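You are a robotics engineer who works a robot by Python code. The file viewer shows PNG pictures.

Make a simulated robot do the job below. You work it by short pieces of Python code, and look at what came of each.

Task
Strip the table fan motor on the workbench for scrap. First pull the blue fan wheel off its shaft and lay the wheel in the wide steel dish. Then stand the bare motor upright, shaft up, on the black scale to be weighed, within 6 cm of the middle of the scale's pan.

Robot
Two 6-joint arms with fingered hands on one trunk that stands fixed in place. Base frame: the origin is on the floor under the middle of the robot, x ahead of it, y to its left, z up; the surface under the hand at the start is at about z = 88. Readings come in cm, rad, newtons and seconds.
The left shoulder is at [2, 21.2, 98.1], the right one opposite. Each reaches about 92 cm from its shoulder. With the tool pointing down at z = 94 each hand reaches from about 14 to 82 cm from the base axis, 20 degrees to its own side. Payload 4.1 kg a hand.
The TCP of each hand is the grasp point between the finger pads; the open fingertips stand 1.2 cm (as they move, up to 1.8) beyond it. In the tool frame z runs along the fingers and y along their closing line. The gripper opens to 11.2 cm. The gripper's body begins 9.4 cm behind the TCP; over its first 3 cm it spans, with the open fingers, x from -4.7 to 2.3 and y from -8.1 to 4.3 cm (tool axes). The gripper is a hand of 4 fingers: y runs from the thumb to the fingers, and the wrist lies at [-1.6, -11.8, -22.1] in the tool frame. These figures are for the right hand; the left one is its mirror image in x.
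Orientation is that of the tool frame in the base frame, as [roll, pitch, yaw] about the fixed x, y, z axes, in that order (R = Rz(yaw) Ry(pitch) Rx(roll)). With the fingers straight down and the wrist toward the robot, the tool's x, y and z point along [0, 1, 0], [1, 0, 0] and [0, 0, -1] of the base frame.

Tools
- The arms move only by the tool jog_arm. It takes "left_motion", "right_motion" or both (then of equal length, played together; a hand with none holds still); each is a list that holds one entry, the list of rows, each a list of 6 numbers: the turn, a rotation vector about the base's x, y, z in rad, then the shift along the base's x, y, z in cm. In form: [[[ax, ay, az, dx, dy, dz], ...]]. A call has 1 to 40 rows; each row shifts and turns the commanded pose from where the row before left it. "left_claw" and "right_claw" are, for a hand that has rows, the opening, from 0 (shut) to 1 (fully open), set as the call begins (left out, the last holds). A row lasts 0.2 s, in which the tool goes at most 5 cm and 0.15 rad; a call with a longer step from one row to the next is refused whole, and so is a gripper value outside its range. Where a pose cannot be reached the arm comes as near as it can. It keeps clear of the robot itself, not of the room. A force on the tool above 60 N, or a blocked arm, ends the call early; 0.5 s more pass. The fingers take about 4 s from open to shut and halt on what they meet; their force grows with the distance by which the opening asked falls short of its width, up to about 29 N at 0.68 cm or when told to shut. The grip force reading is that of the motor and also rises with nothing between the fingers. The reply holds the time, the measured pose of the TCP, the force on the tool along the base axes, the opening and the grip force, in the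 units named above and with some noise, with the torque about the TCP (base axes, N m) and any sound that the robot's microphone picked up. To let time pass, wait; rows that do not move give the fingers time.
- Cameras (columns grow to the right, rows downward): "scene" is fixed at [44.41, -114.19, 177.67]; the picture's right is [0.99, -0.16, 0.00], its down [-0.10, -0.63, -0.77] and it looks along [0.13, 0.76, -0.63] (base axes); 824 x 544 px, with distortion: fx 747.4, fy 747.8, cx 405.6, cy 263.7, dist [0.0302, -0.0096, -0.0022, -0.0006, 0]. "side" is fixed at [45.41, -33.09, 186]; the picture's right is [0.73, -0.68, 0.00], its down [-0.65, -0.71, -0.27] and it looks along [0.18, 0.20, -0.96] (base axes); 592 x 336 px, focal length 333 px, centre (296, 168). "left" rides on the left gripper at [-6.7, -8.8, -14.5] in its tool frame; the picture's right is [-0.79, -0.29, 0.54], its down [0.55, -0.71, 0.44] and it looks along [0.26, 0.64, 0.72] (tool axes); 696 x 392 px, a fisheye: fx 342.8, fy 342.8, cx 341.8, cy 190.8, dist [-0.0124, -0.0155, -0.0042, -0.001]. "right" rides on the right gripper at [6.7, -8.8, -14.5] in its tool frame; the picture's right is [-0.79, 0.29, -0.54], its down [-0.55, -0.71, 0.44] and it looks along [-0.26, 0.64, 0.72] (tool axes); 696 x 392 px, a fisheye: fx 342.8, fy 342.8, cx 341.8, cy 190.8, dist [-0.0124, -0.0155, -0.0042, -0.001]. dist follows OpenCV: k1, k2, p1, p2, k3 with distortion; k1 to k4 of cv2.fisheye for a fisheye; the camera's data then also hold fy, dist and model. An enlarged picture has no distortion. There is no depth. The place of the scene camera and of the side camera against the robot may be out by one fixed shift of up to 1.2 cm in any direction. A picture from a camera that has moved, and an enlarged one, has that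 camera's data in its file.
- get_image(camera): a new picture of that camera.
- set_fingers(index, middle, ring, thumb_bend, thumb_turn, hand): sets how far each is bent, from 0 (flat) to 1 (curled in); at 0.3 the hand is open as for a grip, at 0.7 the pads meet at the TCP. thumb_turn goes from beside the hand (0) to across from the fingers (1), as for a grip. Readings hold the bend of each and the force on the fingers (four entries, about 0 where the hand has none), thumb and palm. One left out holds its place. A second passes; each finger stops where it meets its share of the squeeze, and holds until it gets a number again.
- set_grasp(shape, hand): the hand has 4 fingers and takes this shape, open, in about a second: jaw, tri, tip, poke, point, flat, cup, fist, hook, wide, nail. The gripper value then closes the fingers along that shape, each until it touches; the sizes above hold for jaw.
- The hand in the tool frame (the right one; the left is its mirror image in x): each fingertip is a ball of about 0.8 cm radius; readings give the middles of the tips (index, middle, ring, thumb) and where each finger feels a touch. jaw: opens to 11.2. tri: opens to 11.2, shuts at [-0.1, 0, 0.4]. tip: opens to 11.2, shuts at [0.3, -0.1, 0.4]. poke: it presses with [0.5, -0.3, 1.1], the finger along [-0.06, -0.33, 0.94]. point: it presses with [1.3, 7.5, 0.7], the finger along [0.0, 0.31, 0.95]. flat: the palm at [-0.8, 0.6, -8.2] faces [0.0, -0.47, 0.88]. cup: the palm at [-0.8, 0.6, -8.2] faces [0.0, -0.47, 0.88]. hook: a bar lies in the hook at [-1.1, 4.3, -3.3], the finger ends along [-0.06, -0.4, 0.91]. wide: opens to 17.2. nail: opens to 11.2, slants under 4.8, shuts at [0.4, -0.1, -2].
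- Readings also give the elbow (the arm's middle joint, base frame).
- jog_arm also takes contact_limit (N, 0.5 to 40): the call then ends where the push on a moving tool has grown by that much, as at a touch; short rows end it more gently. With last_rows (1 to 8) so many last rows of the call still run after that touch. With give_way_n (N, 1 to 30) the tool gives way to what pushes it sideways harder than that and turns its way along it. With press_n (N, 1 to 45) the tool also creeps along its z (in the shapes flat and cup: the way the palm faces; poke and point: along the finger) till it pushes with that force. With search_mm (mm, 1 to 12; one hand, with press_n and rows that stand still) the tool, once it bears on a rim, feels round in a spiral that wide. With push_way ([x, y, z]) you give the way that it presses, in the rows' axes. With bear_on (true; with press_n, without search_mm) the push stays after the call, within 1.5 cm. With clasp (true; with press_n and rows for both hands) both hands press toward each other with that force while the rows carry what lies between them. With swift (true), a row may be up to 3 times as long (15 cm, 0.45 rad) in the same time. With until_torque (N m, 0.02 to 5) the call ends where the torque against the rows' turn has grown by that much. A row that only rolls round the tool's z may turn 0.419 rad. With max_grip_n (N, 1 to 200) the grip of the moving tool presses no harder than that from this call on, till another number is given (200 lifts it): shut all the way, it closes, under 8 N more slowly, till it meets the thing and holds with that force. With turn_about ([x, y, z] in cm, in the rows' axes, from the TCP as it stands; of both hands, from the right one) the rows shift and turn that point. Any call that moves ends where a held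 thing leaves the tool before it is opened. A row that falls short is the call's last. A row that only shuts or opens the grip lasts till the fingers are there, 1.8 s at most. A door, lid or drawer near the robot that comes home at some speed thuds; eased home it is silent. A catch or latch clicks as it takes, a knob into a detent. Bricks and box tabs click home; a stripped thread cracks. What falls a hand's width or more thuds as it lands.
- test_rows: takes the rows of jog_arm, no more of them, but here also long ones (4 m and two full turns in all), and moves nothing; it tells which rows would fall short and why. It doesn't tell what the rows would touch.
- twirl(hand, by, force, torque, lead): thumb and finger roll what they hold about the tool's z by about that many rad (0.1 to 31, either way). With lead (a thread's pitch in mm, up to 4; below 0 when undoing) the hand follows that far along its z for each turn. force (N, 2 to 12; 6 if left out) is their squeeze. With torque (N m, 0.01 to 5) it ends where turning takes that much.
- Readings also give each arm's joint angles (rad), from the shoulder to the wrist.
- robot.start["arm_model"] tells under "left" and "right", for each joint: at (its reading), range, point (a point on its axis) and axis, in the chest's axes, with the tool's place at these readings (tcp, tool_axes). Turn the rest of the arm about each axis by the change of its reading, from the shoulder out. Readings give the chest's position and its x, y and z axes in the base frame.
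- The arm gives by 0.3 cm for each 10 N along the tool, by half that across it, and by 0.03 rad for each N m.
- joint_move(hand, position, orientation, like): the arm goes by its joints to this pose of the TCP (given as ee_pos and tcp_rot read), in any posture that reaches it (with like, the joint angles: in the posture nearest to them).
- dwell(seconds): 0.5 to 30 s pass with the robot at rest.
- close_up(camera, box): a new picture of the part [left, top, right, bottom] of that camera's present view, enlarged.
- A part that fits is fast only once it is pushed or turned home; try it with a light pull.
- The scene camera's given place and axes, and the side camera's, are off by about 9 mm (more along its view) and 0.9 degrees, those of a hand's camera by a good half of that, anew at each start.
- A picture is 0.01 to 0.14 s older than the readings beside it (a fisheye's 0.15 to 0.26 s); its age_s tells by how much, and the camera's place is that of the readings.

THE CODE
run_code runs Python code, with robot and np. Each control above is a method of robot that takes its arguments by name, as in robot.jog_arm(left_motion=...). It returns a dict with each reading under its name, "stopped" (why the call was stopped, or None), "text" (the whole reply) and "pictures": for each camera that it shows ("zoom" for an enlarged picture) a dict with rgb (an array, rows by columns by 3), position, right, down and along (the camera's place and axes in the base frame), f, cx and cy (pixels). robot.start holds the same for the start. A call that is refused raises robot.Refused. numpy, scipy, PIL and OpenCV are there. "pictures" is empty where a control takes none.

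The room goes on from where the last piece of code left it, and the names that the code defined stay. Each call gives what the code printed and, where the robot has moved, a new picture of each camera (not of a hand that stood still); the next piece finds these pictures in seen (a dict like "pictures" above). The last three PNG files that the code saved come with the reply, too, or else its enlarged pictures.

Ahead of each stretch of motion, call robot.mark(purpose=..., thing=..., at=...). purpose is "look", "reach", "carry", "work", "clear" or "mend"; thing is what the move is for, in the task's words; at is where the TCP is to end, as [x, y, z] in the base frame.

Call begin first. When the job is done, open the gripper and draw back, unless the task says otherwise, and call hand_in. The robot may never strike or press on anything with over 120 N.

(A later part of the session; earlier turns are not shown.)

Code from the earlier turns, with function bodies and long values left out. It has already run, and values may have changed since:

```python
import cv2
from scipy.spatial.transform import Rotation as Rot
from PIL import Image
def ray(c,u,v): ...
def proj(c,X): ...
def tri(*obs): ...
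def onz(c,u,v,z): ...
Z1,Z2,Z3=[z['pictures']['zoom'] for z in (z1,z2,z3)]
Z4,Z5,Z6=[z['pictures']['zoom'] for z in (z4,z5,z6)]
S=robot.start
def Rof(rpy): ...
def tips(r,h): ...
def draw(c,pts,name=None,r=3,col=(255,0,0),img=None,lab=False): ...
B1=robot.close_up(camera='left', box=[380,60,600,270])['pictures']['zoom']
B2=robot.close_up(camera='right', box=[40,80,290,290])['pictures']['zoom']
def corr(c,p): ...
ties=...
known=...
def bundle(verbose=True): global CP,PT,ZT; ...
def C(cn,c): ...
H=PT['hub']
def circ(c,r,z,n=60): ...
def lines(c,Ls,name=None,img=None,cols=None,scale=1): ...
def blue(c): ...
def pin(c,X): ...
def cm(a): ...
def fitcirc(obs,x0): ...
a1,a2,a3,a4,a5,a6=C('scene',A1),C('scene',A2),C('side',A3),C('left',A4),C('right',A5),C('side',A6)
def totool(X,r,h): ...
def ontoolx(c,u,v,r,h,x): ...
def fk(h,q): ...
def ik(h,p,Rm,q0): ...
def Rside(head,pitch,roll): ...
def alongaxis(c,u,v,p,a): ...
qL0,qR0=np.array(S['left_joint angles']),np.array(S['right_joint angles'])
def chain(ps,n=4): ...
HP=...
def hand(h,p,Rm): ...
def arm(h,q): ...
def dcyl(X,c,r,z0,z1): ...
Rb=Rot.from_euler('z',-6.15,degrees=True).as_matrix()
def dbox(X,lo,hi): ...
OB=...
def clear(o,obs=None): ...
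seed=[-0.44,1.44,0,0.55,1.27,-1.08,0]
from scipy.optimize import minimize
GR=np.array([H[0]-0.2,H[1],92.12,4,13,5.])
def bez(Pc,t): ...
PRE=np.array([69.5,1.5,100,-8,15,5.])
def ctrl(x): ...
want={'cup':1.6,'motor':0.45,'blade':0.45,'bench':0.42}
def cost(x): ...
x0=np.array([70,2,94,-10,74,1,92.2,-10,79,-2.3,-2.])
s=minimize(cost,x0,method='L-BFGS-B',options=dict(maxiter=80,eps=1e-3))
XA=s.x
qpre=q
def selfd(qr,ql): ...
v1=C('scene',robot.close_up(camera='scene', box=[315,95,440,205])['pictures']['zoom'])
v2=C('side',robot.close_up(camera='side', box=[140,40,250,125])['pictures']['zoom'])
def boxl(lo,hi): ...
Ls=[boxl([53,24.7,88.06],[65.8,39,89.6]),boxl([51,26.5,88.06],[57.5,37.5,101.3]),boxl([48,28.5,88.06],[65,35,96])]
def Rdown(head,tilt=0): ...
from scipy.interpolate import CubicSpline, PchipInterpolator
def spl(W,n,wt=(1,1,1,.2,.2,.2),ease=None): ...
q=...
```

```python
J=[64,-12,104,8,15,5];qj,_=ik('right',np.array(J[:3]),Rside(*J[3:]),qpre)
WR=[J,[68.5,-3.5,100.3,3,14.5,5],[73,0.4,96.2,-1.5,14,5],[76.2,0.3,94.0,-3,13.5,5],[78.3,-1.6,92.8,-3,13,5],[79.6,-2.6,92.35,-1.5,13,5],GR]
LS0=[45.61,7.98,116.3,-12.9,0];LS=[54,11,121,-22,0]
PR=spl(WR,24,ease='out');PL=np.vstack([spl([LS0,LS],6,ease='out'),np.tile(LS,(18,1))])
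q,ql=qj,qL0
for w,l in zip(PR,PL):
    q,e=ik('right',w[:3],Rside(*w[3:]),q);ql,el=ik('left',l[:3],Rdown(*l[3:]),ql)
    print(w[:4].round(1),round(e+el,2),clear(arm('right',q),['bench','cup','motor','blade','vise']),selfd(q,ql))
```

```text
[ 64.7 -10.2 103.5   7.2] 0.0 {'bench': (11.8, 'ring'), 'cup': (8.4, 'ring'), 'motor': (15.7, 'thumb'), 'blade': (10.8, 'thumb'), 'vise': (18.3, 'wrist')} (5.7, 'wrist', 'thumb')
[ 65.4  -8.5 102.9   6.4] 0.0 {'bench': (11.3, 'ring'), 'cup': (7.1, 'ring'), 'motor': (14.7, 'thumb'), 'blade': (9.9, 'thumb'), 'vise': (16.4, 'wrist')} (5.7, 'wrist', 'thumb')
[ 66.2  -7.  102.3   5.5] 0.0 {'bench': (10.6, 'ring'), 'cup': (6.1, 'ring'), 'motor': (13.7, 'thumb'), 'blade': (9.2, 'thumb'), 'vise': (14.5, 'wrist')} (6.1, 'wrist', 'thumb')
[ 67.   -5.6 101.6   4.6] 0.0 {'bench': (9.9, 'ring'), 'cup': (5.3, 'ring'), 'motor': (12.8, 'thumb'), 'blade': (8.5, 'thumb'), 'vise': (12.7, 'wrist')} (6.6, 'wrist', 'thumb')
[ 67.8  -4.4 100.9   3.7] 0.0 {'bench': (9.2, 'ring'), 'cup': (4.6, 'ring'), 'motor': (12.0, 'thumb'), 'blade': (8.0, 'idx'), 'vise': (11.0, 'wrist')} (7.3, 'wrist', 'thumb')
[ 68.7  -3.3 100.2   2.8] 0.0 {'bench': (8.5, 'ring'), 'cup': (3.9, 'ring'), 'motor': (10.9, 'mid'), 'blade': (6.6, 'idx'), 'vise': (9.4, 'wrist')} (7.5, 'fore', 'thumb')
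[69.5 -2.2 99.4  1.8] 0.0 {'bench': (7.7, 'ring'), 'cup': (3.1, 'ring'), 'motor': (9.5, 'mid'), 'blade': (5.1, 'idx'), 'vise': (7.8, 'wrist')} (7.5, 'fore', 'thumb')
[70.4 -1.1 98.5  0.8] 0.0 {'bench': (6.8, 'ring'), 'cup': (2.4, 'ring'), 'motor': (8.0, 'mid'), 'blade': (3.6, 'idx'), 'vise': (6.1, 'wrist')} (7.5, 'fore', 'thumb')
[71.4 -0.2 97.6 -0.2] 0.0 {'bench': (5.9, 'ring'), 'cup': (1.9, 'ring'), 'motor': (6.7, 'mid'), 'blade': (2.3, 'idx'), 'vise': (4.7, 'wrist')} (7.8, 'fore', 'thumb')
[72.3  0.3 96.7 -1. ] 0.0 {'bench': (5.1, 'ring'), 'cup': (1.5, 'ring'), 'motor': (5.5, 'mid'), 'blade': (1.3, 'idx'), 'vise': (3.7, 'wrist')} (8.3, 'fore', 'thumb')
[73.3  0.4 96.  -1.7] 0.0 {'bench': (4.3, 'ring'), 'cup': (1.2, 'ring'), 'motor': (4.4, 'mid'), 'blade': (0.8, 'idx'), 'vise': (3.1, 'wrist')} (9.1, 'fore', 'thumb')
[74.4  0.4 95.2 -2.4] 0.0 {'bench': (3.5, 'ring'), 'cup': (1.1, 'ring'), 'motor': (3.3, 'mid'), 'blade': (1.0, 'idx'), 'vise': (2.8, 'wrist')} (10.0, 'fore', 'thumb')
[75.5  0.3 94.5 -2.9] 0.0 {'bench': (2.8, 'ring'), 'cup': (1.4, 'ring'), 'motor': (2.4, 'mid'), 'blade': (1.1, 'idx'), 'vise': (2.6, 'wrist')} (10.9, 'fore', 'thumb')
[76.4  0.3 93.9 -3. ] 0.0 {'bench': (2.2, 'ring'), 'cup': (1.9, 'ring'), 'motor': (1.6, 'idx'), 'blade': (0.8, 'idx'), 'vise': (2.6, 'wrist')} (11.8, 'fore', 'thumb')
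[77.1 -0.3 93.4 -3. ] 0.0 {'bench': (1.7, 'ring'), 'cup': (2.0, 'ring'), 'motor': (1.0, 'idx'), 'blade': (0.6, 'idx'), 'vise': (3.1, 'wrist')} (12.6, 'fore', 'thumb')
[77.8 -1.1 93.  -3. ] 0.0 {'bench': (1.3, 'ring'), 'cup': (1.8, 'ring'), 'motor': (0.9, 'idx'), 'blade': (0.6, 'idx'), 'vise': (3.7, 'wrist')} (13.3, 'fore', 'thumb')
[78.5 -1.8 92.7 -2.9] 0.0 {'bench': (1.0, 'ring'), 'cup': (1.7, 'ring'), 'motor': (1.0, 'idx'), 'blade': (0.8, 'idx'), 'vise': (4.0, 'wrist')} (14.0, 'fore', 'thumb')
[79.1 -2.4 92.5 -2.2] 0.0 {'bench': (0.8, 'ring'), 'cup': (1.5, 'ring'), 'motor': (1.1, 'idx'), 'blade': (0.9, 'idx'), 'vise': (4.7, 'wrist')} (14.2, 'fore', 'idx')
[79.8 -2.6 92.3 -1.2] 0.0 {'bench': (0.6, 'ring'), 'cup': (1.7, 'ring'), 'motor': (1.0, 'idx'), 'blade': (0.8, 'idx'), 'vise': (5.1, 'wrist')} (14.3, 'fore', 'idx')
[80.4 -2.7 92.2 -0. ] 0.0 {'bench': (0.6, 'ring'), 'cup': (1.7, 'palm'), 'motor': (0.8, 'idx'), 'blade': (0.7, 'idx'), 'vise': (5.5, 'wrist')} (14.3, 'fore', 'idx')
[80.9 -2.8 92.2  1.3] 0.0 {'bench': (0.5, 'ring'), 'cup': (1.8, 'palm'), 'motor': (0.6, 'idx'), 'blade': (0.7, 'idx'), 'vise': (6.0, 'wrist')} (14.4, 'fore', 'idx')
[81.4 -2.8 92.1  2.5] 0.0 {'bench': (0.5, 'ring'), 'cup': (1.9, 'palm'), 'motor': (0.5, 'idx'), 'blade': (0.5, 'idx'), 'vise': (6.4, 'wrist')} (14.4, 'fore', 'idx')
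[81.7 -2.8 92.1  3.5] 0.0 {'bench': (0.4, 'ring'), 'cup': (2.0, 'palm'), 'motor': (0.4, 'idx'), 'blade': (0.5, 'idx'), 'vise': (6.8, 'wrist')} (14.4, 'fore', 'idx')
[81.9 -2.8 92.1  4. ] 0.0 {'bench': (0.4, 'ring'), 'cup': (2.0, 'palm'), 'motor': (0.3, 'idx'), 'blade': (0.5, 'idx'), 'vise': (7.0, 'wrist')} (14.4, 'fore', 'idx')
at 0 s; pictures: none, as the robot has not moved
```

```python
CMD={h:(np.array(S[h+'_ee_pos']),Rof(S[h+'_tcp_rot'])) for h in('left','right')}
def show(r,hs=('left','right')):
    print('t',r['t'],'stopped',r['stopped'],{k:v for k,v in r.items() if 'sound' in k})
    for h in hs: print(h,{k[len(h)+1:]:v for k,v in r.items() if k.startswith(h+'_') and 'elbow' not in k})
def rows(h,poses):
    p,Rm=CMD[h];o=[]
    for p2,R2 in poses:
        o.append([float(x) for x in np.r_[Rot.from_matrix(R2@Rm.T).as_rotvec(),np.array(p2)-p]]);p,Rm=np.array(p2),R2
    return o
def sync(r,h): CMD[h]=(np.array(r[h+'_ee_pos']),Rof(r[h+'_tcp_rot']))
def go(left=None,right=None,test=False,**kw):
    global last
    a={h+'_motion':[rows(h,P)] for h,P in(('left',left),('right',right)) if P is not None}
    if test: return robot.test_rows(**a)
    last=robot.jog_arm(**a,**kw)
    for h,P in(('left',left),('right',right)):
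        if P is not None:
            if last['stopped']: sync(last,h)
            else: CMD[h]=(np.array(P[-1][0]),P[-1][1])
    return last
RP=lambda W:[(np.array(w[:3],float),Rside(*w[3:])) for w in W]
LP=lambda W:[(np.array(w[:3],float),Rdown(*w[3:])) for w in W]
robot.mark(purpose='reach',thing='table fan motor',at=[float(x) for x in GR[:3].round(1)])
last=robot.joint_move(hand='right',position=J[:3],orientation=[float(x) for x in Rot.from_matrix(Rside(*J[3:])).as_euler('xyz')],like=[float(x) for x in qj])
print(last['text']);sync(last,'right')
if not last['stopped'] and np.abs(np.array(last['right_joint angles'])-qj).max()<0.15:
    W1_=[J,[68.5,-3.3,100.4,3,14.5,5],[72.5,0.7,96.7,-1.2,14,5]]
    pr_=RP(spl(W1_,8,ease='out'));pl_=LP(np.vstack([spl([LS0,LS],6,ease='out'),[LS,LS]]))
    print(go(pl_,pr_,test=True)['text'])
    show(go(pl_,pr_))
```

```text
t: 3.4
left_ee_pos: [45.61, 7.97, 116.3]
left_tcp_rot: [-3.141, 0.0, 1.345]
left_force: [0.0, -0.9, -0.1]
left_torque: [-0.03, 0.0, 0.01]
left_grip_width: 11.18
left_finger_force: 0.0
left_shape: jaw
left_bend: [0.3, 0.3, 0.3, 0.3, 0.97]
left_finger forces: [0.0, 0.0, 0.1, 0.0, 0.0, 0.0]
left_fingertips: [[-1.22, 6.28, 0.46], [1.08, 6.42, 0.37], [3.39, 6.37, 0.07], [-0.05, -6.41, 0.2]]
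left_joint angles: [-0.726, 0.175, 0.0, 1.695, -0.648, 0.976, 0.677]
left_elbow: [9.43, 27.3, 134.26]
right_ee_pos: [64.06, -12.02, 103.93]
right_tcp_rot: [2.834, -1.295, 0.46]
right_force: [0.1, -0.5, -0.7]
right_torque: [-0.02, 0.0, 0.03]
right_grip_width: 11.19
right_finger_force: 0.0
right_shape: jaw
right_bend: [0.3, 0.3, 0.3, 0.3, 0.97]
right_finger forces: [0.0, 0.1, 0.1, 0.0, 0.1, 0.0]
right_fingertips: [[1.32, 6.27, 0.39], [-1.15, 6.42, 0.41], [-3.44, 6.39, 0.03], [-0.02, -6.42, 0.16]]
right_joint angles: [-0.531, 0.716, 0.0, 1.749, 1.152, -1.278, 0.431]
right_elbow: [25.61, -17.18, 126.9]
chest position: [-0.02, -0.12, 98.09]
chest axes: [[1.0, 0.0, 0.0], [0.0, 1.0, 0.0], [0.0, 0.0, 1.0]]
every row is in reach
left fingertips at the last pose, as now bent (base frame): [[59.4, 7.6, 120.6], [60.4, 9.7, 120.6], [61.3, 11.8, 121.0], [48.1, 13.4, 120.8]]
right fingertips at the last pose, as now bent (base frame): [[73.1, -5.5, 98.4], [72.6, -5.7, 96.2], [71.6, -5.9, 94.0], [72.6, 7.1, 96.2]]
t 5.4 stopped None {}
left {'ee_pos': [54.06, 11.02, 120.91], 'tcp_rot': [3.14, 0.002, 1.187], 'force': [-1.1, -0.3, -0.5], 'torque': [-0.01, 0.01, 0.01], 'grip_width': 11.17, 'finger_force': 0.0, 'shape': 'jaw', 'bend': [0.3, 0.3, 0.3, 0.3, 0.97], 'finger forces': [0.0, 0.0, 0.0, 0.0, 0.0, 0.0], 'fingertips': [[-1.22, 6.28, 0.46], [1.08, 6.42, 0.37], [3.39, 6.37, 0.07], [-0.05, -6.41, 0.2]], 'joint angles': [-0.562, 0.405, 0.0, 1.093, -0.386, 1.18, 0.133]}
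right {'ee_pos': [72.45, 0.63, 96.74], 'tcp_rot': [2.809, -1.312, 0.324], 'force': [0.0, -0.3, 0.5], 'torque': [0.02, 0.0, 0.0], 'grip_width': 11.19, 'finger_force': 0.0, 'shape': 'jaw', 'bend': [0.3, 0.3, 0.3, 0.3, 0.97], 'finger forces': [0.0, 0.0, 0.0, 0.0, 0.0, 0.0], 'fingertips': [[1.32, 6.27, 0.39], [-1.15, 6.42, 0.41], [-3.44, 6.39, 0.03], [-0.02, -6.42, 0.16]], 'joint angles': [-0.613, 1.267, 0.0, 0.909, 1.344, -1.388, 0.148]}
at 5 s; pictures: scene, right, left, side
```

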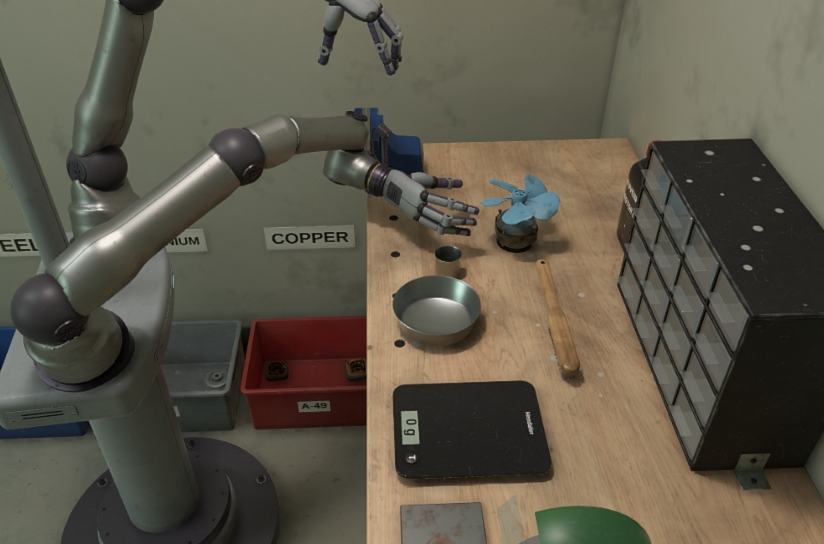

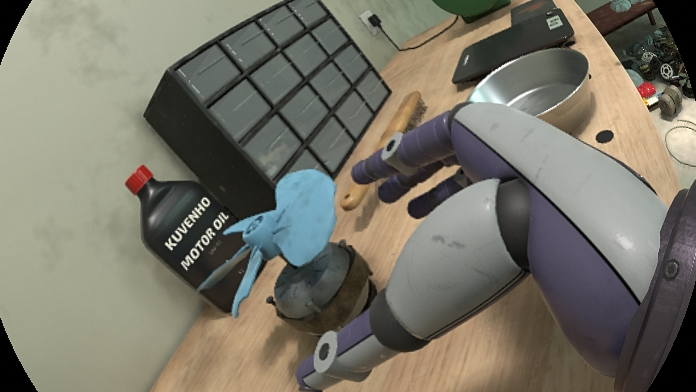

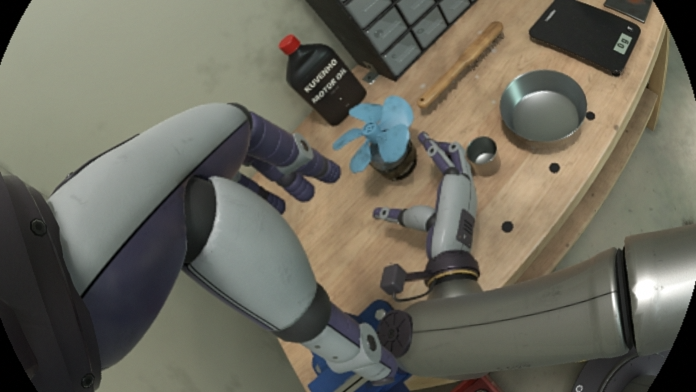

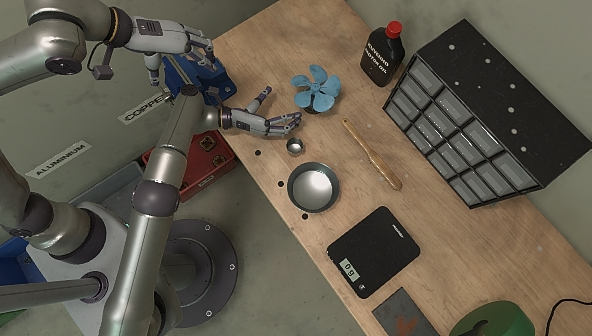

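```python
def cu(cam,box): return robot.close_up(camera=cam,box=box)['pictures']['zoom']
D1,D2,D3,D4=cu('scene',[410,160,570,285]),cu('right',[190,150,400,350]),cu('left',[325,85,505,245]),cu('side',[230,60,350,160])
T2=tips(last,'right');R2_=last
def sph(c,X,img):
    for x in X:
        p=proj(c,x[:3])[0];z=(x[:3]-c['position'])@c['along']
        if np.abs(p).max()<3000: cv2.circle(img,(int(p[0]*16),int(p[1]*16)),int(16*x[3]*c['f']/z),(255,0,0),1,cv2.LINE_AA,4)
    return img
for n,cn,c in (('a','scene',D1),('b','right',D2),('c','left',D3)):
    c=C(cn,c);im=lines(c,[circ(H,1.3,99.37),circ(H,3.6,88.06),circ((67.25,-10.25),2.44,92.64)])
    im=draw(c,np.array([PT['hub'],PT['boltA'],PT['boltB']]),img=im)
    Image.fromarray(sph(c,np.c_[T2,[.8]*4],im)).save(n+'.png')
```

```text
at 5 s; pictures: a.png, b.png, c.png
```

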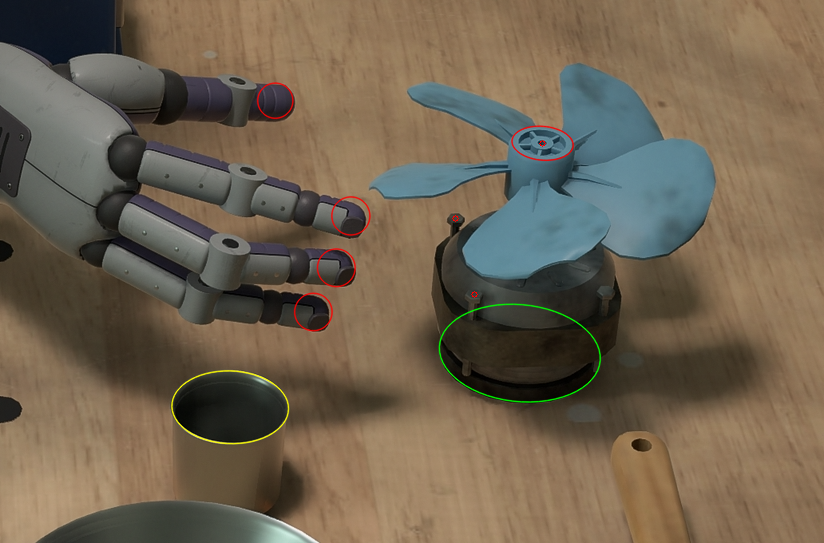

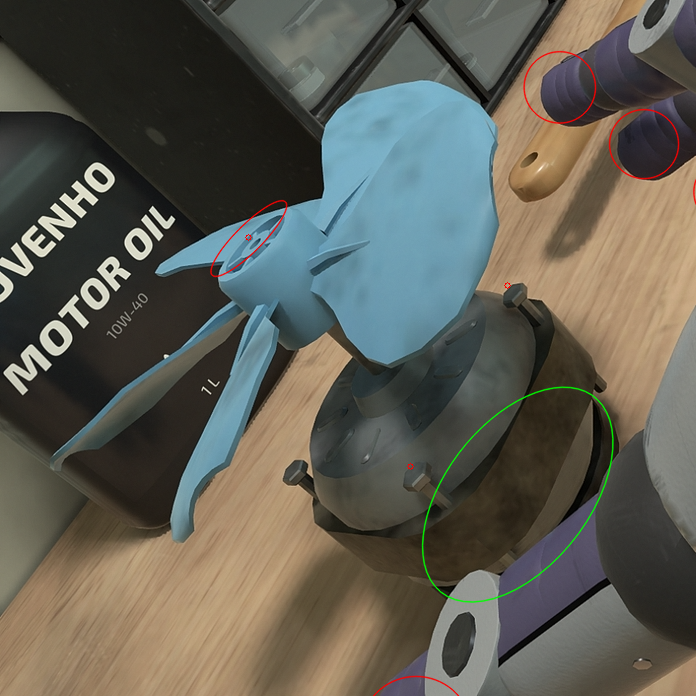

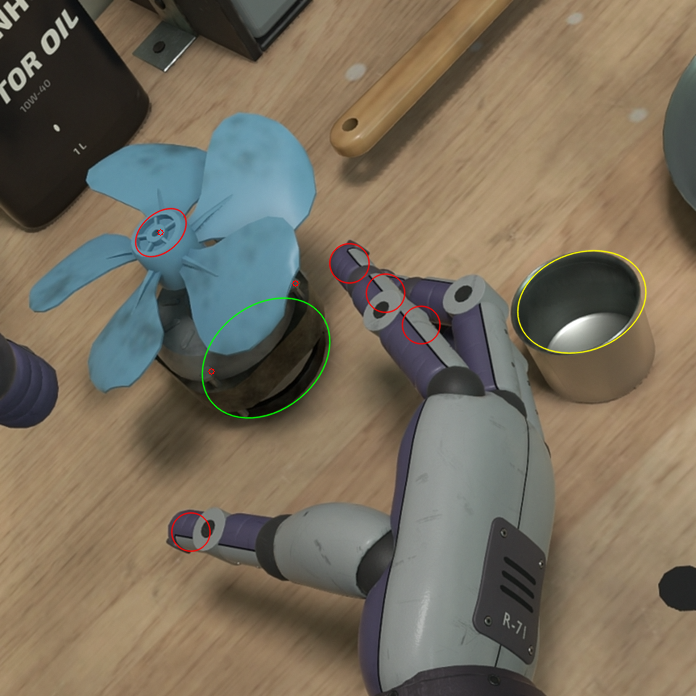

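```python
ties['hub']+=[('right',D2,255,241),('left',D3,157,233)]
ties['boltA']+=[('right',D2,513,294)]
ties['boltB']+=[('right',D2,416,476)]
ties['brush']+=[('right',D2,529,159),('left',D3,349,124)]
ties['t_s1']+=[('left',D3,355,72)]
ties['t_s2']+=[('left',D3,574,18)]
ties['boltD']=[('right',D2,295,471),('left',Z3,292,458)]
known+=[('scene',D1,277,102,T2[3]),('scene',D1,350,217,T2[0]),('scene',D1,337,269,T2[1]),('scene',D1,313,314,T2[2]),('left',D3,187,530,T2[3]),('left',D3,348,261,T2[0])]
bundle()
H=PT['hub'].copy()
b1,b2,z5c=C('left',B1),C('right',B2),C('scene',Z5)
print('cup',fitcirc([(b1,[(121,274),(170,234),(197,252),(148,296)]),(b2,[(323,205),(364,181),(421,220),(380,245)]),(z5c,[(327,49),(355,32),(384,49),(355,67)])],[67,-8,92,2.5]))
c=C('side',D4);Image.fromarray(sph(c,np.c_[T2,[.8]*4],lines(c,[circ(H,1.3,H[2])]))).resize((1184,672)).save('a.png')
```

```text
hub right [ 0.04  0.07 -0.01]
hub left [-0.05 -0.08 -0.03]
brush left [0.04 0.08 0.02]
brush right [0.07 0.01 0.08]
brush left [-0.12 -0.08 -0.07]
t_s1 left [0.08 0.08 0.05]
t_s1 left [-0.1  -0.13 -0.02]
t_s2 left [-0.15 -0.11 -0.04]
t_s4 left [0.05 0.09 0.03]
tip scene [-0.04  0.11  0.15]
tip side [0.05 0.18 0.11]
tip side [-0.17 -0.07 -0.03]
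tip left [ 0.   -0.11 -0.01]
tip left [ 0.04 -0.07  0.03]
tip right [0.08 0.   0.07]
tip right [-0.   -0.14  0.11]
tip right [-0.03 -0.09  0.06]
tip scene [-0.02  0.09  0.13]
tip scene [0.04 0.07 0.1 ]
tip scene [-0.02  0.09  0.11]
tip scene [0.03 0.11 0.14]
tip left [-0.03 -0.09 -0.02]
cost 46.94619530573723 table 87.87973268099053 sd hub [0.07 0.05 0.06]
scene [-0.003 -0.018 -0.006  0.471 -0.074 -0.418]
side [-0.011  0.008 -0.009  0.15   0.471  1.224]
left [ 0.002  0.001 -0.001  0.059  0.182 -0.601]
right [ 0.002  0.005 -0.005 -0.734 -0.121 -0.163]
hub [82.11 -2.69 99.22]
brush [ 83.91 -14.53  91.83]
t_h0 [59.7   8.65 87.88]
t_h1 [58.47 -3.24 87.88]
t_h2 [ 57.21 -15.16  87.88]
t_h3 [ 55.94 -27.07  87.89]
t_s1 [ 89.9  -19.76  87.86]
t_s2 [ 80.03 -26.17  87.87]
t_s3 [ 50.88 -27.2   87.89]
t_s4 [83.72 -7.47 87.89]
boltA [78.95 -5.25 93.33]
boltB [79.53  0.44 93.33]
T [ 54.31 -51.36  89.94]
hex [ 72.32 -47.9   89.74]
vbolt [64.82 18.4  89.91]
boltD [85.3  -0.23 93.22]
cup (array([ 67.24, -10.2 ,  92.5 ,   2.44]), np.float64(0.06))
at 5 s; pictures: a.png
```

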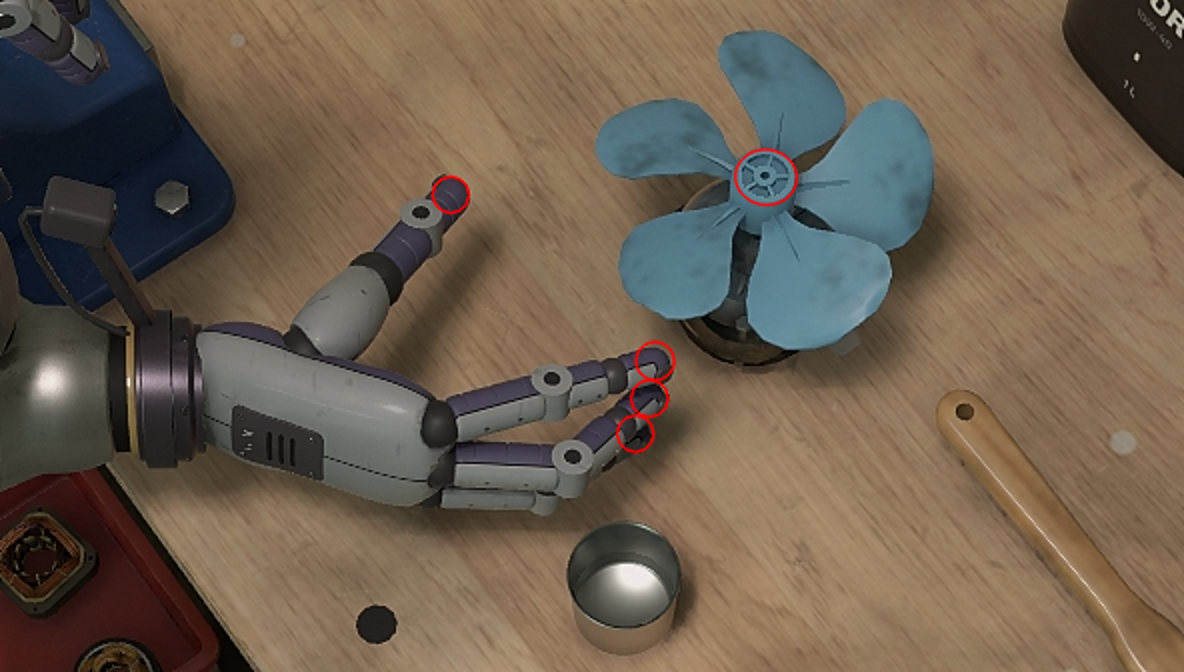

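```python
GR=np.array([82.0,-2.72,91.97,4,13,5.])
W2_=[[72.5,0.7,96.7,-1.2,14,5],[74.3,0.7,95.2,-2.4,13.7,5],[76.2,0.25,93.85,-3,13.5,5],[78.3,-1.55,92.65,-3,13,5],[79.6,-2.55,92.2,-1.5,13,5],GR]
pr_=RP(spl(W2_,14,ease='out'))
tt=go(right=pr_,test=True)['text'];print(tt)
if tt.startswith('every row'):
    show(go(right=pr_,contact_limit=5),['right'])
    E1,E2,E3=cu('scene',[430,160,580,280]),cu('right',[170,110,440,392]),cu('left',[325,85,485,225])
```

```text
every row is in reach
right fingertips at the last pose, as now bent (base frame): [[83.2, -8.8, 93.7], [82.7, -9.1, 91.4], [81.8, -9.4, 89.3], [81.6, 3.7, 91.4]]
t 10.8 stopped None {}
right {'ee_pos': [81.95, -2.69, 91.97], 'tcp_rot': [2.764, -1.327, 0.451], 'force': [-0.4, 0.2, -0.3], 'torque': [0.03, 0.04, 0.02], 'grip_width': 11.19, 'finger_force': 0.1, 'shape': 'jaw', 'bend': [0.3, 0.3, 0.3, 0.3, 0.97], 'finger forces': [0.1, 0.1, 0.1, 0.0, 0.1, 0.0], 'fingertips': [[1.32, 6.27, 0.39], [-1.15, 6.42, 0.41], [-3.44, 6.39, 0.03], [-0.02, -6.42, 0.16]], 'joint angles': [-0.45, 1.489, 0.0, 0.468, 1.285, -1.117, -0.028]}
at 11 s; pictures: scene, right, side, 032_zoom.png, 033_zoom.png, 034_zoom.png
```

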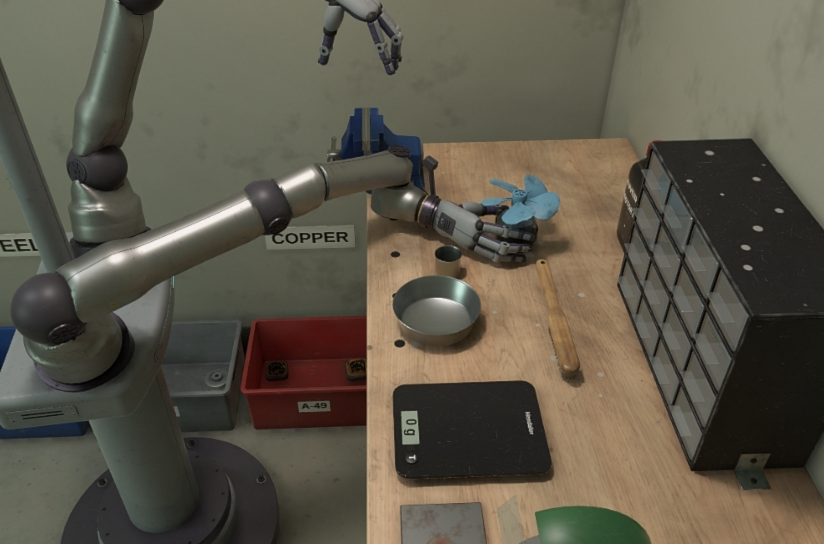

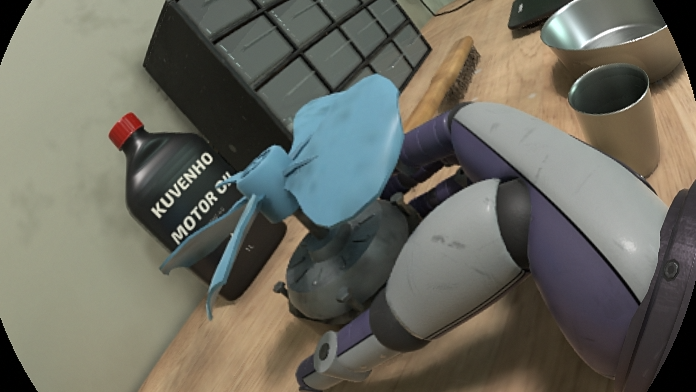

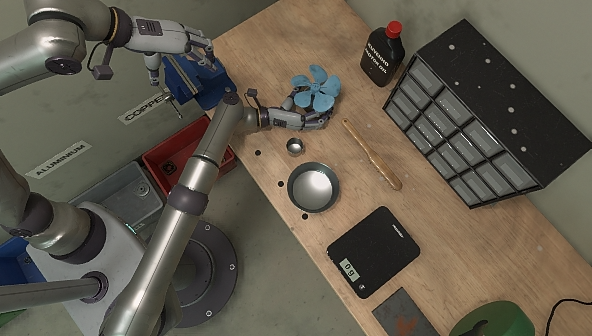

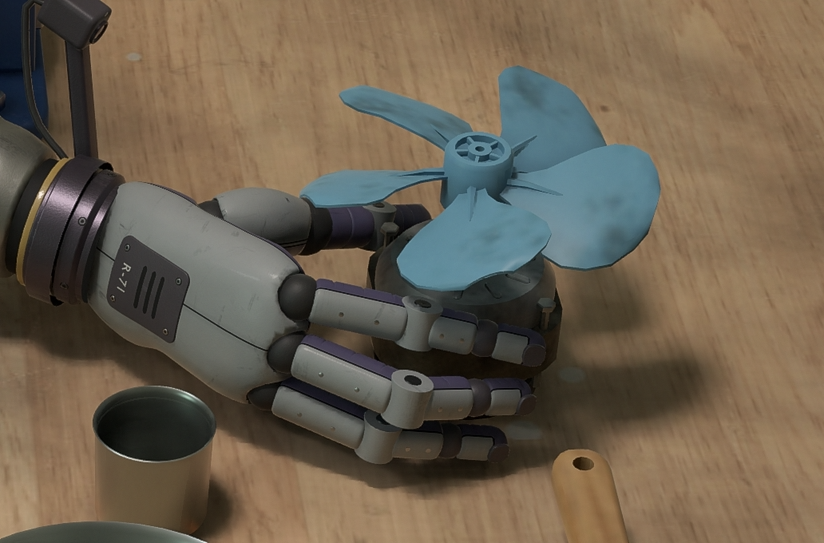

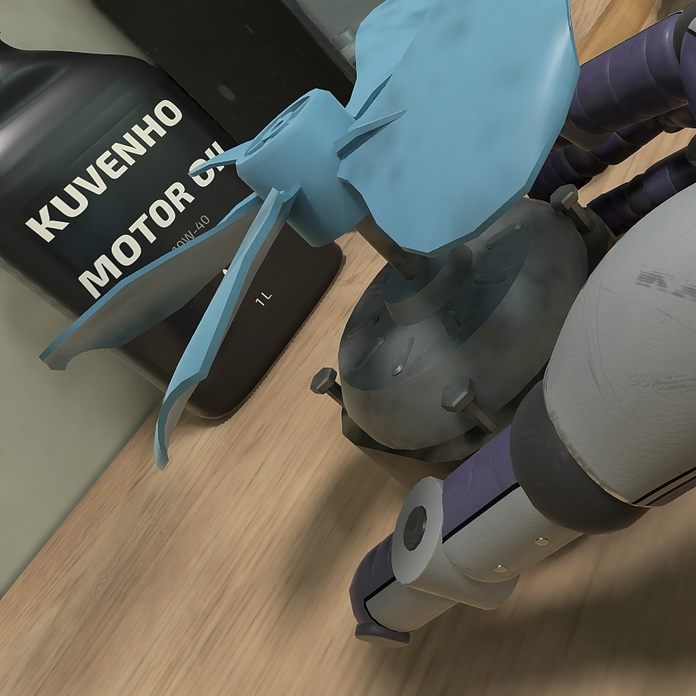

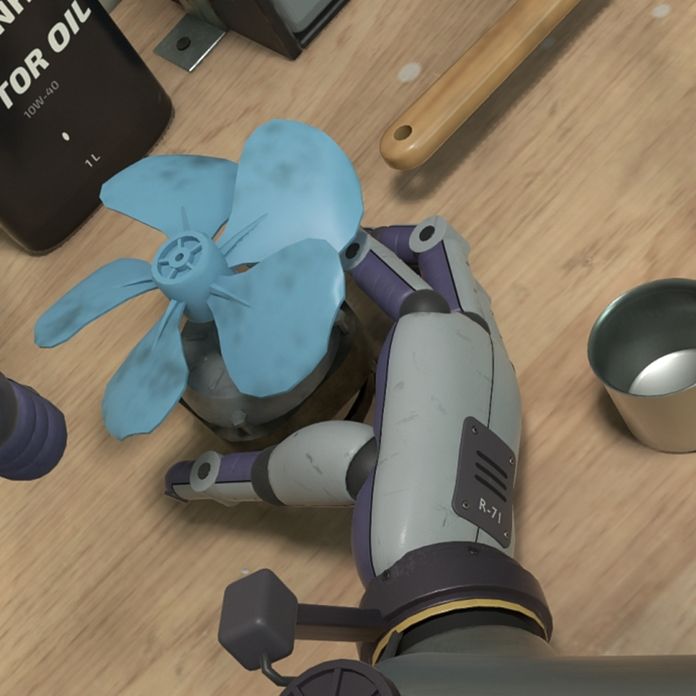

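```python
r=go(right=[CMD['right']],right_claw=0.0);print(r['text'])
print(tips(r,'right').round(2))
E4,E5,E6=cu('scene',[430,160,580,280]),cu('right',[170,110,440,392]),cu('left',[325,85,485,225])
```

```text
t: 13.4
left_ee_pos: [54.06, 11.02, 120.92]
left_tcp_rot: [3.14, 0.002, 1.187]
left_force: [0.9, 0.9, 0.4]
left_mean force: [-0.12, 0.1, -0.07]
left_torque: [0.0, -0.03, -0.01]
left_grip_width: 11.17
left_finger_force: 0.1
left_shape: jaw
left_bend: [0.3, 0.3, 0.3, 0.3, 0.97]
left_finger forces: [0.0, 0.1, 0.0, 0.1, 0.1, 0.0]
left_fingertips: [[-1.22, 6.28, 0.46], [1.08, 6.42, 0.37], [3.39, 6.37, 0.07], [-0.05, -6.41, 0.2]]
left_joint angles: [-0.562, 0.405, 0.0, 1.093, -0.386, 1.18, 0.133]
left_elbow: [17.26, 23.27, 132.12]
right_ee_pos: [81.93, -2.66, 91.99]
right_tcp_rot: [2.766, -1.327, 0.446]
right_force: [0.0, 1.3, 1.4]
right_mean force: [-0.13, 0.21, 0.01]
right_torque: [-0.07, 0.01, -0.02]
right_grip_width: 7.28
right_finger_force: 29.0
right_shape: jaw
right_bend: [0.45, 0.44, 0.49, 0.44, 0.99]
right_finger forces: [15.1, 8.6, 4.0, 0.0, 28.1, 0.0]
right_fingertips: [[1.1, 4.29, 0.51], [-1.08, 4.38, 0.41], [-3.2, 3.79, 0.03], [-0.01, -4.52, 0.37]]
right_touch: [[0.79, 3.73, 0.55], [-0.93, 3.89, 0.52], [-2.76, 3.45, 0.09], [0.06, -3.96, 0.01]]
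right_joint angles: [-0.45, 1.491, 0.0, 0.464, 1.285, -1.119, -0.031]
right_elbow: [35.8, -5.59, 102.88]
right joints allow a turn about the tool's z of: [1.92, -3.665]
chest position: [-0.02, -0.12, 98.09]
chest axes: [[1.0, 0.0, 0.0], [0.0, 1.0, 0.0], [0.0, 0.0, 1.0]]
[[83.01 -6.77 93.32]
 [82.44 -7.1  91.24]
 [81.57 -6.75 89.21]
 [81.93  1.85 91.5 ]]
at 13 s; pictures: scene, right, side, 037_zoom.png, 038_zoom.png, 039_zoom.png
```

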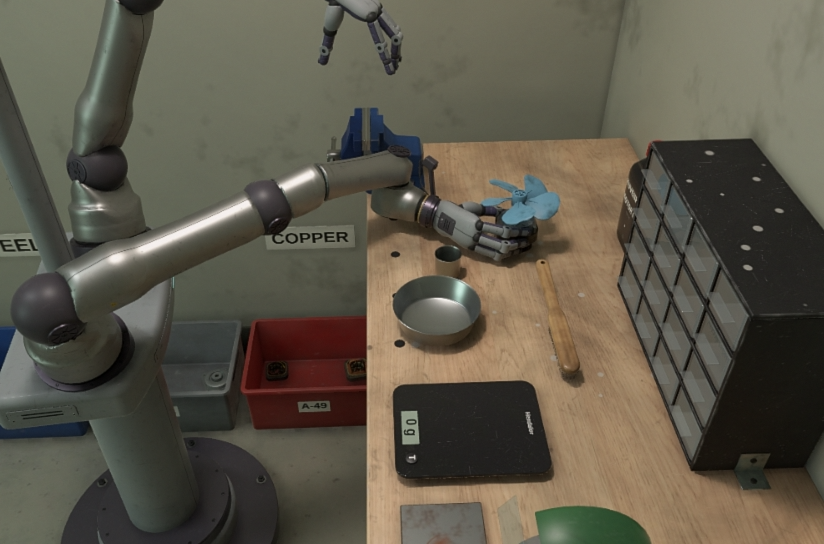

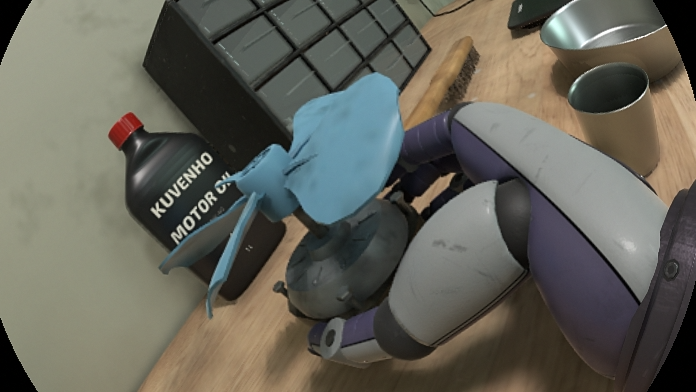

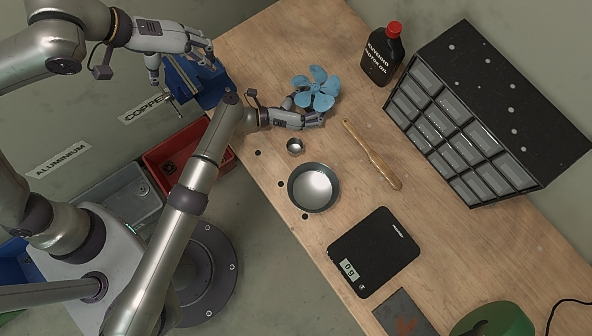

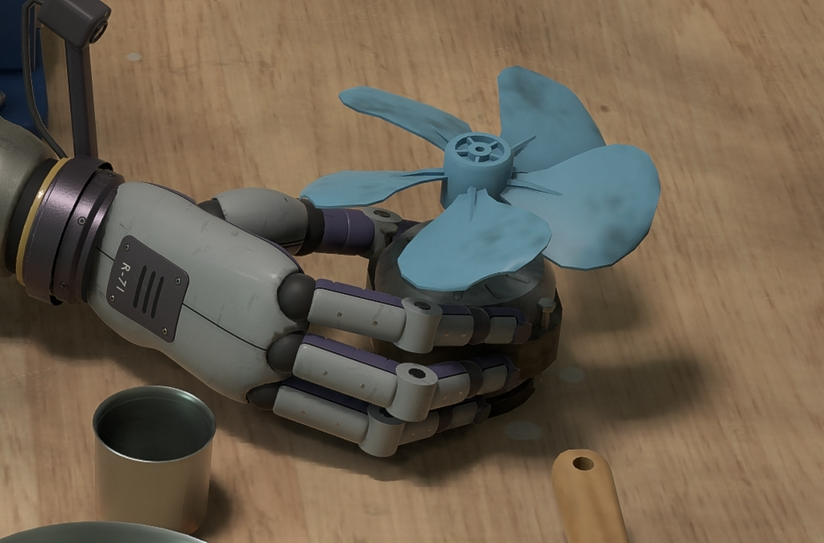

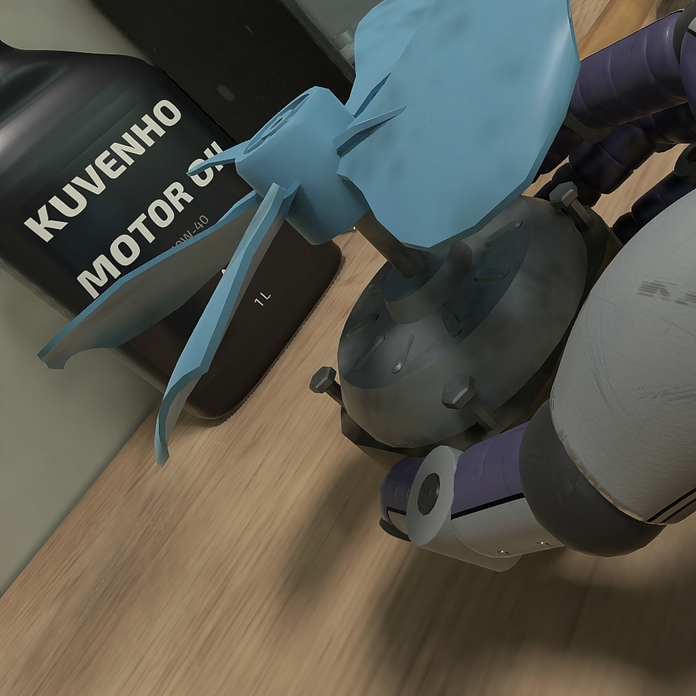

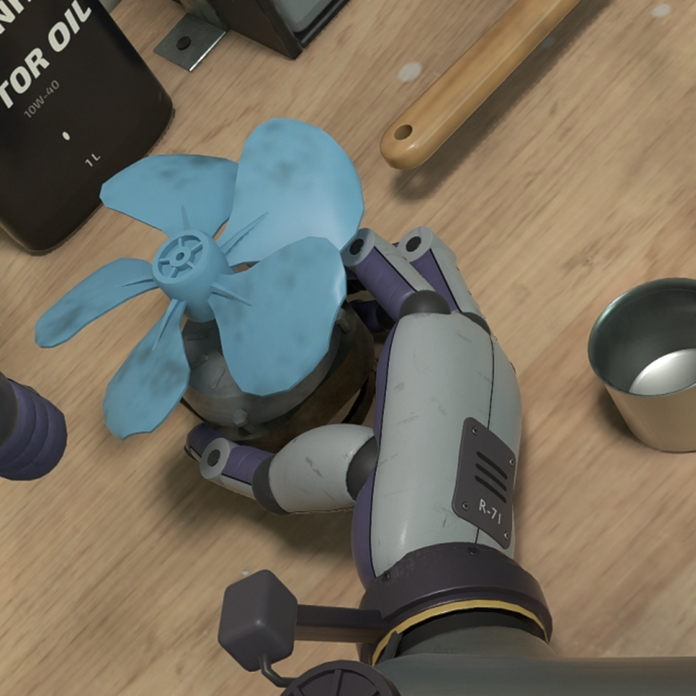

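```python
RG=dict(last);print('hub in right tool',totool(H,RG,'right'),'base',totool([H[0],H[1],ZT],RG,'right'))
z2c=C('side',Z2)
for u,v in [(312,105),(360,154),(323,208),(257,190),(251,133)]:
    p=onz(z2c,u,v,97.8)-H;print(np.hypot(*p[:2]).round(2),(np.degrees(np.arctan2(p[1],p[0]))%72).round(1))
e2=C('right',E2);z4c=C('right',Z4);z1c=C('scene',Z1);z3c=C('left',Z3)
print('rib root',tri((e2,341,143),(z4c,350,205),(z1c,404,214),(z3c,333,351)),'rib tip',tri((e2,407,109),(z4c,316,237),(z1c,402,253),(z3c,376,386)))
PULL=[62,-1,98.3,10,13,5]
W3_=[GR,[81.8,-2.6,94.5,4,13,5],[78.5,-1.5,98.2,5,13,5],[70,-1,99,7.5,13,5],PULL]
PR=spl(W3_,16,ease='both');LA=[61.3,0,111.5,-23,0]
PL=np.vstack([np.tile(LS,(6,1)),spl([LS,[58.5,4,118,-23,0],LA],10,ease='both')])
q,ql=np.array(last['right_joint angles']),np.array(last['left_joint angles'])
for w,l in zip(PR,PL):
    q,e=ik('right',w[:3],Rside(*w[3:]),q);ql,el=ik('left',l[:3],Rdown(*l[3:]),ql)
    print(w[:4].round(1),q.round(2),round(e+el,2),clear(arm('right',q),['bench','cup','vise']),selfd(q,ql))
print(go(LP(PL),RP(PR),test=True)['text'])
```

```text
hub in right tool [ 7.06  0.68 -1.46] base [-3.95 -0.32  1.09]
3.92 34.2
3.78 37.7
3.38 36.9
3.13 30.9
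3.4 31.7
rib root (array([81.45, -2.79, 97.81]), [0.44, 0.56, 0.56, 0.14]) rib tip (array([80.39, -3.21, 97.03]), [1.22, 1.38, 1.57, 0.5])
[82.  -2.7 92.6  4. ] [-0.45  1.47  0.    0.48  1.29 -1.11 -0.03] 0.0 {'bench': (0.9, 'ring'), 'cup': (2.1, 'palm'), 'vise': (7.0, 'wrist')} (14.0, 'fore', 'idx')
[81.9 -2.7 93.6  4. ] [-0.46  1.46  0.    0.49  1.3  -1.11 -0.04] 0.0 {'bench': (1.9, 'ring'), 'cup': (2.1, 'palm'), 'vise': (7.4, 'wrist')} (13.1, 'fore', 'idx')
[81.8 -2.6 94.7  4. ] [-0.46  1.43  0.    0.51  1.3  -1.12 -0.05] 0.0 {'bench': (3.1, 'ring'), 'cup': (2.3, 'palm'), 'vise': (7.9, 'wrist')} (12.0, 'fore', 'idx')
[81.1 -2.3 96.1  4.2] [-0.48  1.39  0.    0.57  1.3  -1.13 -0.03] 0.0 {'bench': (4.5, 'ring'), 'cup': (2.8, 'palm'), 'vise': (7.8, 'wrist')} (10.7, 'fore', 'idx')
[79.7 -1.8 97.5  4.6] [-0.5   1.32  0.    0.68  1.29 -1.16  0.01] 0.0 {'bench': (5.9, 'ring'), 'cup': (3.6, 'palm'), 'vise': (7.7, 'wrist')} (9.5, 'wrist', 'idx')
[78.2 -1.5 98.3  5.1] [-0.52  1.26  0.    0.8   1.27 -1.19  0.07] 0.0 {'bench': (6.6, 'ring'), 'cup': (3.8, 'ring'), 'vise': (7.7, 'wrist')} (9.1, 'wrist', 'idx')
[76.4 -1.3 98.6  5.6] [-0.54  1.21  0.    0.93  1.26 -1.21  0.14] 0.0 {'bench': (6.9, 'ring'), 'cup': (3.5, 'ring'), 'vise': (7.8, 'wrist')} (8.7, 'fore', 'thumb')
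[74.3 -1.1 98.8  6.2] [-0.56  1.16  0.    1.06  1.24 -1.25  0.21] 0.0 {'bench': (7.1, 'ring'), 'cup': (3.2, 'ring'), 'vise': (7.8, 'wrist')} (7.3, 'fore', 'thumb')
[72.1 -1.  99.   6.9] [-0.59  1.11  0.    1.18  1.23 -1.28  0.28] 0.0 {'bench': (7.3, 'ring'), 'cup': (3.1, 'ring'), 'vise': (7.9, 'wrist')} (6.4, 'fore', 'thumb')
[70.  -1.  99.   7.5] [-0.61  1.07  0.    1.29  1.22 -1.3   0.34] 0.0 {'bench': (7.3, 'ring'), 'cup': (2.9, 'ring'), 'vise': (8.0, 'wrist')} (6.3, 'fore', 'thumb')
[68.1 -1.  99.   8.1] [-0.62  1.04  0.    1.38  1.21 -1.33  0.39] 0.0 {'bench': (7.3, 'ring'), 'cup': (2.7, 'ring'), 'vise': (8.0, 'wrist')} (7.0, 'cam', 'thumb')
[66.3 -1.  98.9  8.6] [-0.64  1.01  0.    1.46  1.21 -1.35  0.44] 0.0 {'bench': (7.2, 'ring'), 'cup': (2.5, 'ring'), 'vise': (8.1, 'wrist')} (6.1, 'cam', 'thumb')
[64.8 -1.  98.7  9.1] [-0.66  0.99  0.    1.53  1.21 -1.37  0.48] 0.0 {'bench': (7.0, 'ring'), 'cup': (2.5, 'ring'), 'vise': (8.2, 'wrist')} (5.9, 'cam', 'thumb')
[63.5 -1.  98.5  9.5] [-0.67  0.98  0.    1.58  1.21 -1.39  0.52] 0.0 {'bench': (6.9, 'ring'), 'cup': (2.6, 'ring'), 'vise': (8.4, 'wrist')} (6.3, 'cam', 'thumb')
[62.6 -1.  98.4  9.8] [-0.68  0.97  0.    1.62  1.21 -1.4   0.54] 0.0 {'bench': (6.7, 'ring'), 'cup': (2.9, 'ring'), 'vise': (8.7, 'wrist')} (6.9, 'cam', 'thumb')
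[62.  -1.  98.3 10. ] [-0.69  0.97  0.    1.64  1.21 -1.41  0.56] 0.0 {'bench': (6.6, 'ring'), 'cup': (3.2, 'ring'), 'vise': (8.9, 'wrist')} (7.4, 'cam', 'thumb')
every row is in reach
left fingertips at the last pose, as now bent (base frame): [[66.7, -3.5, 111.1], [67.7, -1.5, 111.1], [68.6, 0.7, 111.5], [55.4, 2.5, 111.3]]
right fingertips at the last pose, as now bent (base frame): [[63.4, -4.9, 99.6], [63.0, -5.4, 97.6], [62.0, -5.1, 95.6], [61.5, 3.5, 97.9]]
at 13 s; pictures: scene, side
```

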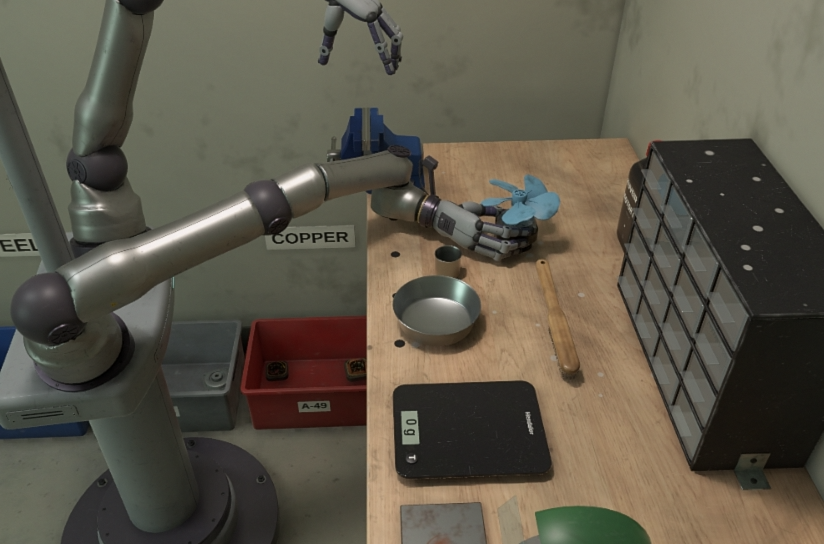

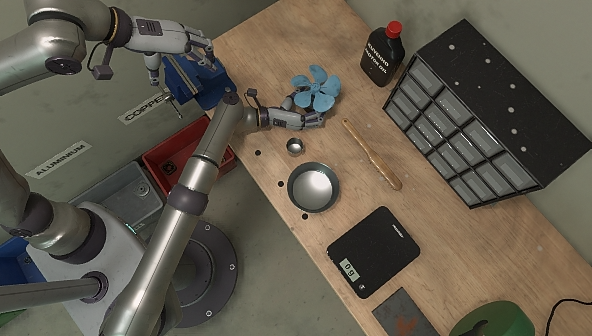

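```python
robot.mark(purpose='carry',thing='table fan motor',at=[62,-1,98.3])
r=go(right=RP([(GR+PR[0])/2,PR[0],(PR[0]+PR[1])/2,PR[1]]));show(r,['right'])
E7,E8=cu('scene',[430,160,580,280]),cu('right',[170,110,440,392])
```

```text
t 14.8 stopped None {}
right {'ee_pos': [81.73, -2.64, 93.54], 'tcp_rot': [2.769, -1.324, 0.445], 'force': [-0.7, -1.2, -8.8], 'torque': [-0.01, -0.03, 0.0], 'grip_width': 6.88, 'finger_force': 29.3, 'shape': 'jaw', 'bend': [0.46, 0.44, 0.48, 0.47, 1.0], 'finger forces': [13.8, 8.8, 6.3, 0.0, 27.5, 0.0], 'fingertips': [[0.97, 4.08, 0.47], [-1.09, 4.44, 0.47], [-3.21, 3.89, 0.01], [-0.23, -4.49, 0.4]], 'touch': [[0.72, 3.76, 0.55], [-0.96, 3.89, 0.47], [-2.9, 3.48, 0.08], [-0.17, -4.03, 0.0]], 'joint angles': [-0.459, 1.457, 0.0, 0.485, 1.297, -1.121, -0.049]}
at 15 s; pictures: scene, right, side, 044_zoom.png, 045_zoom.png
```

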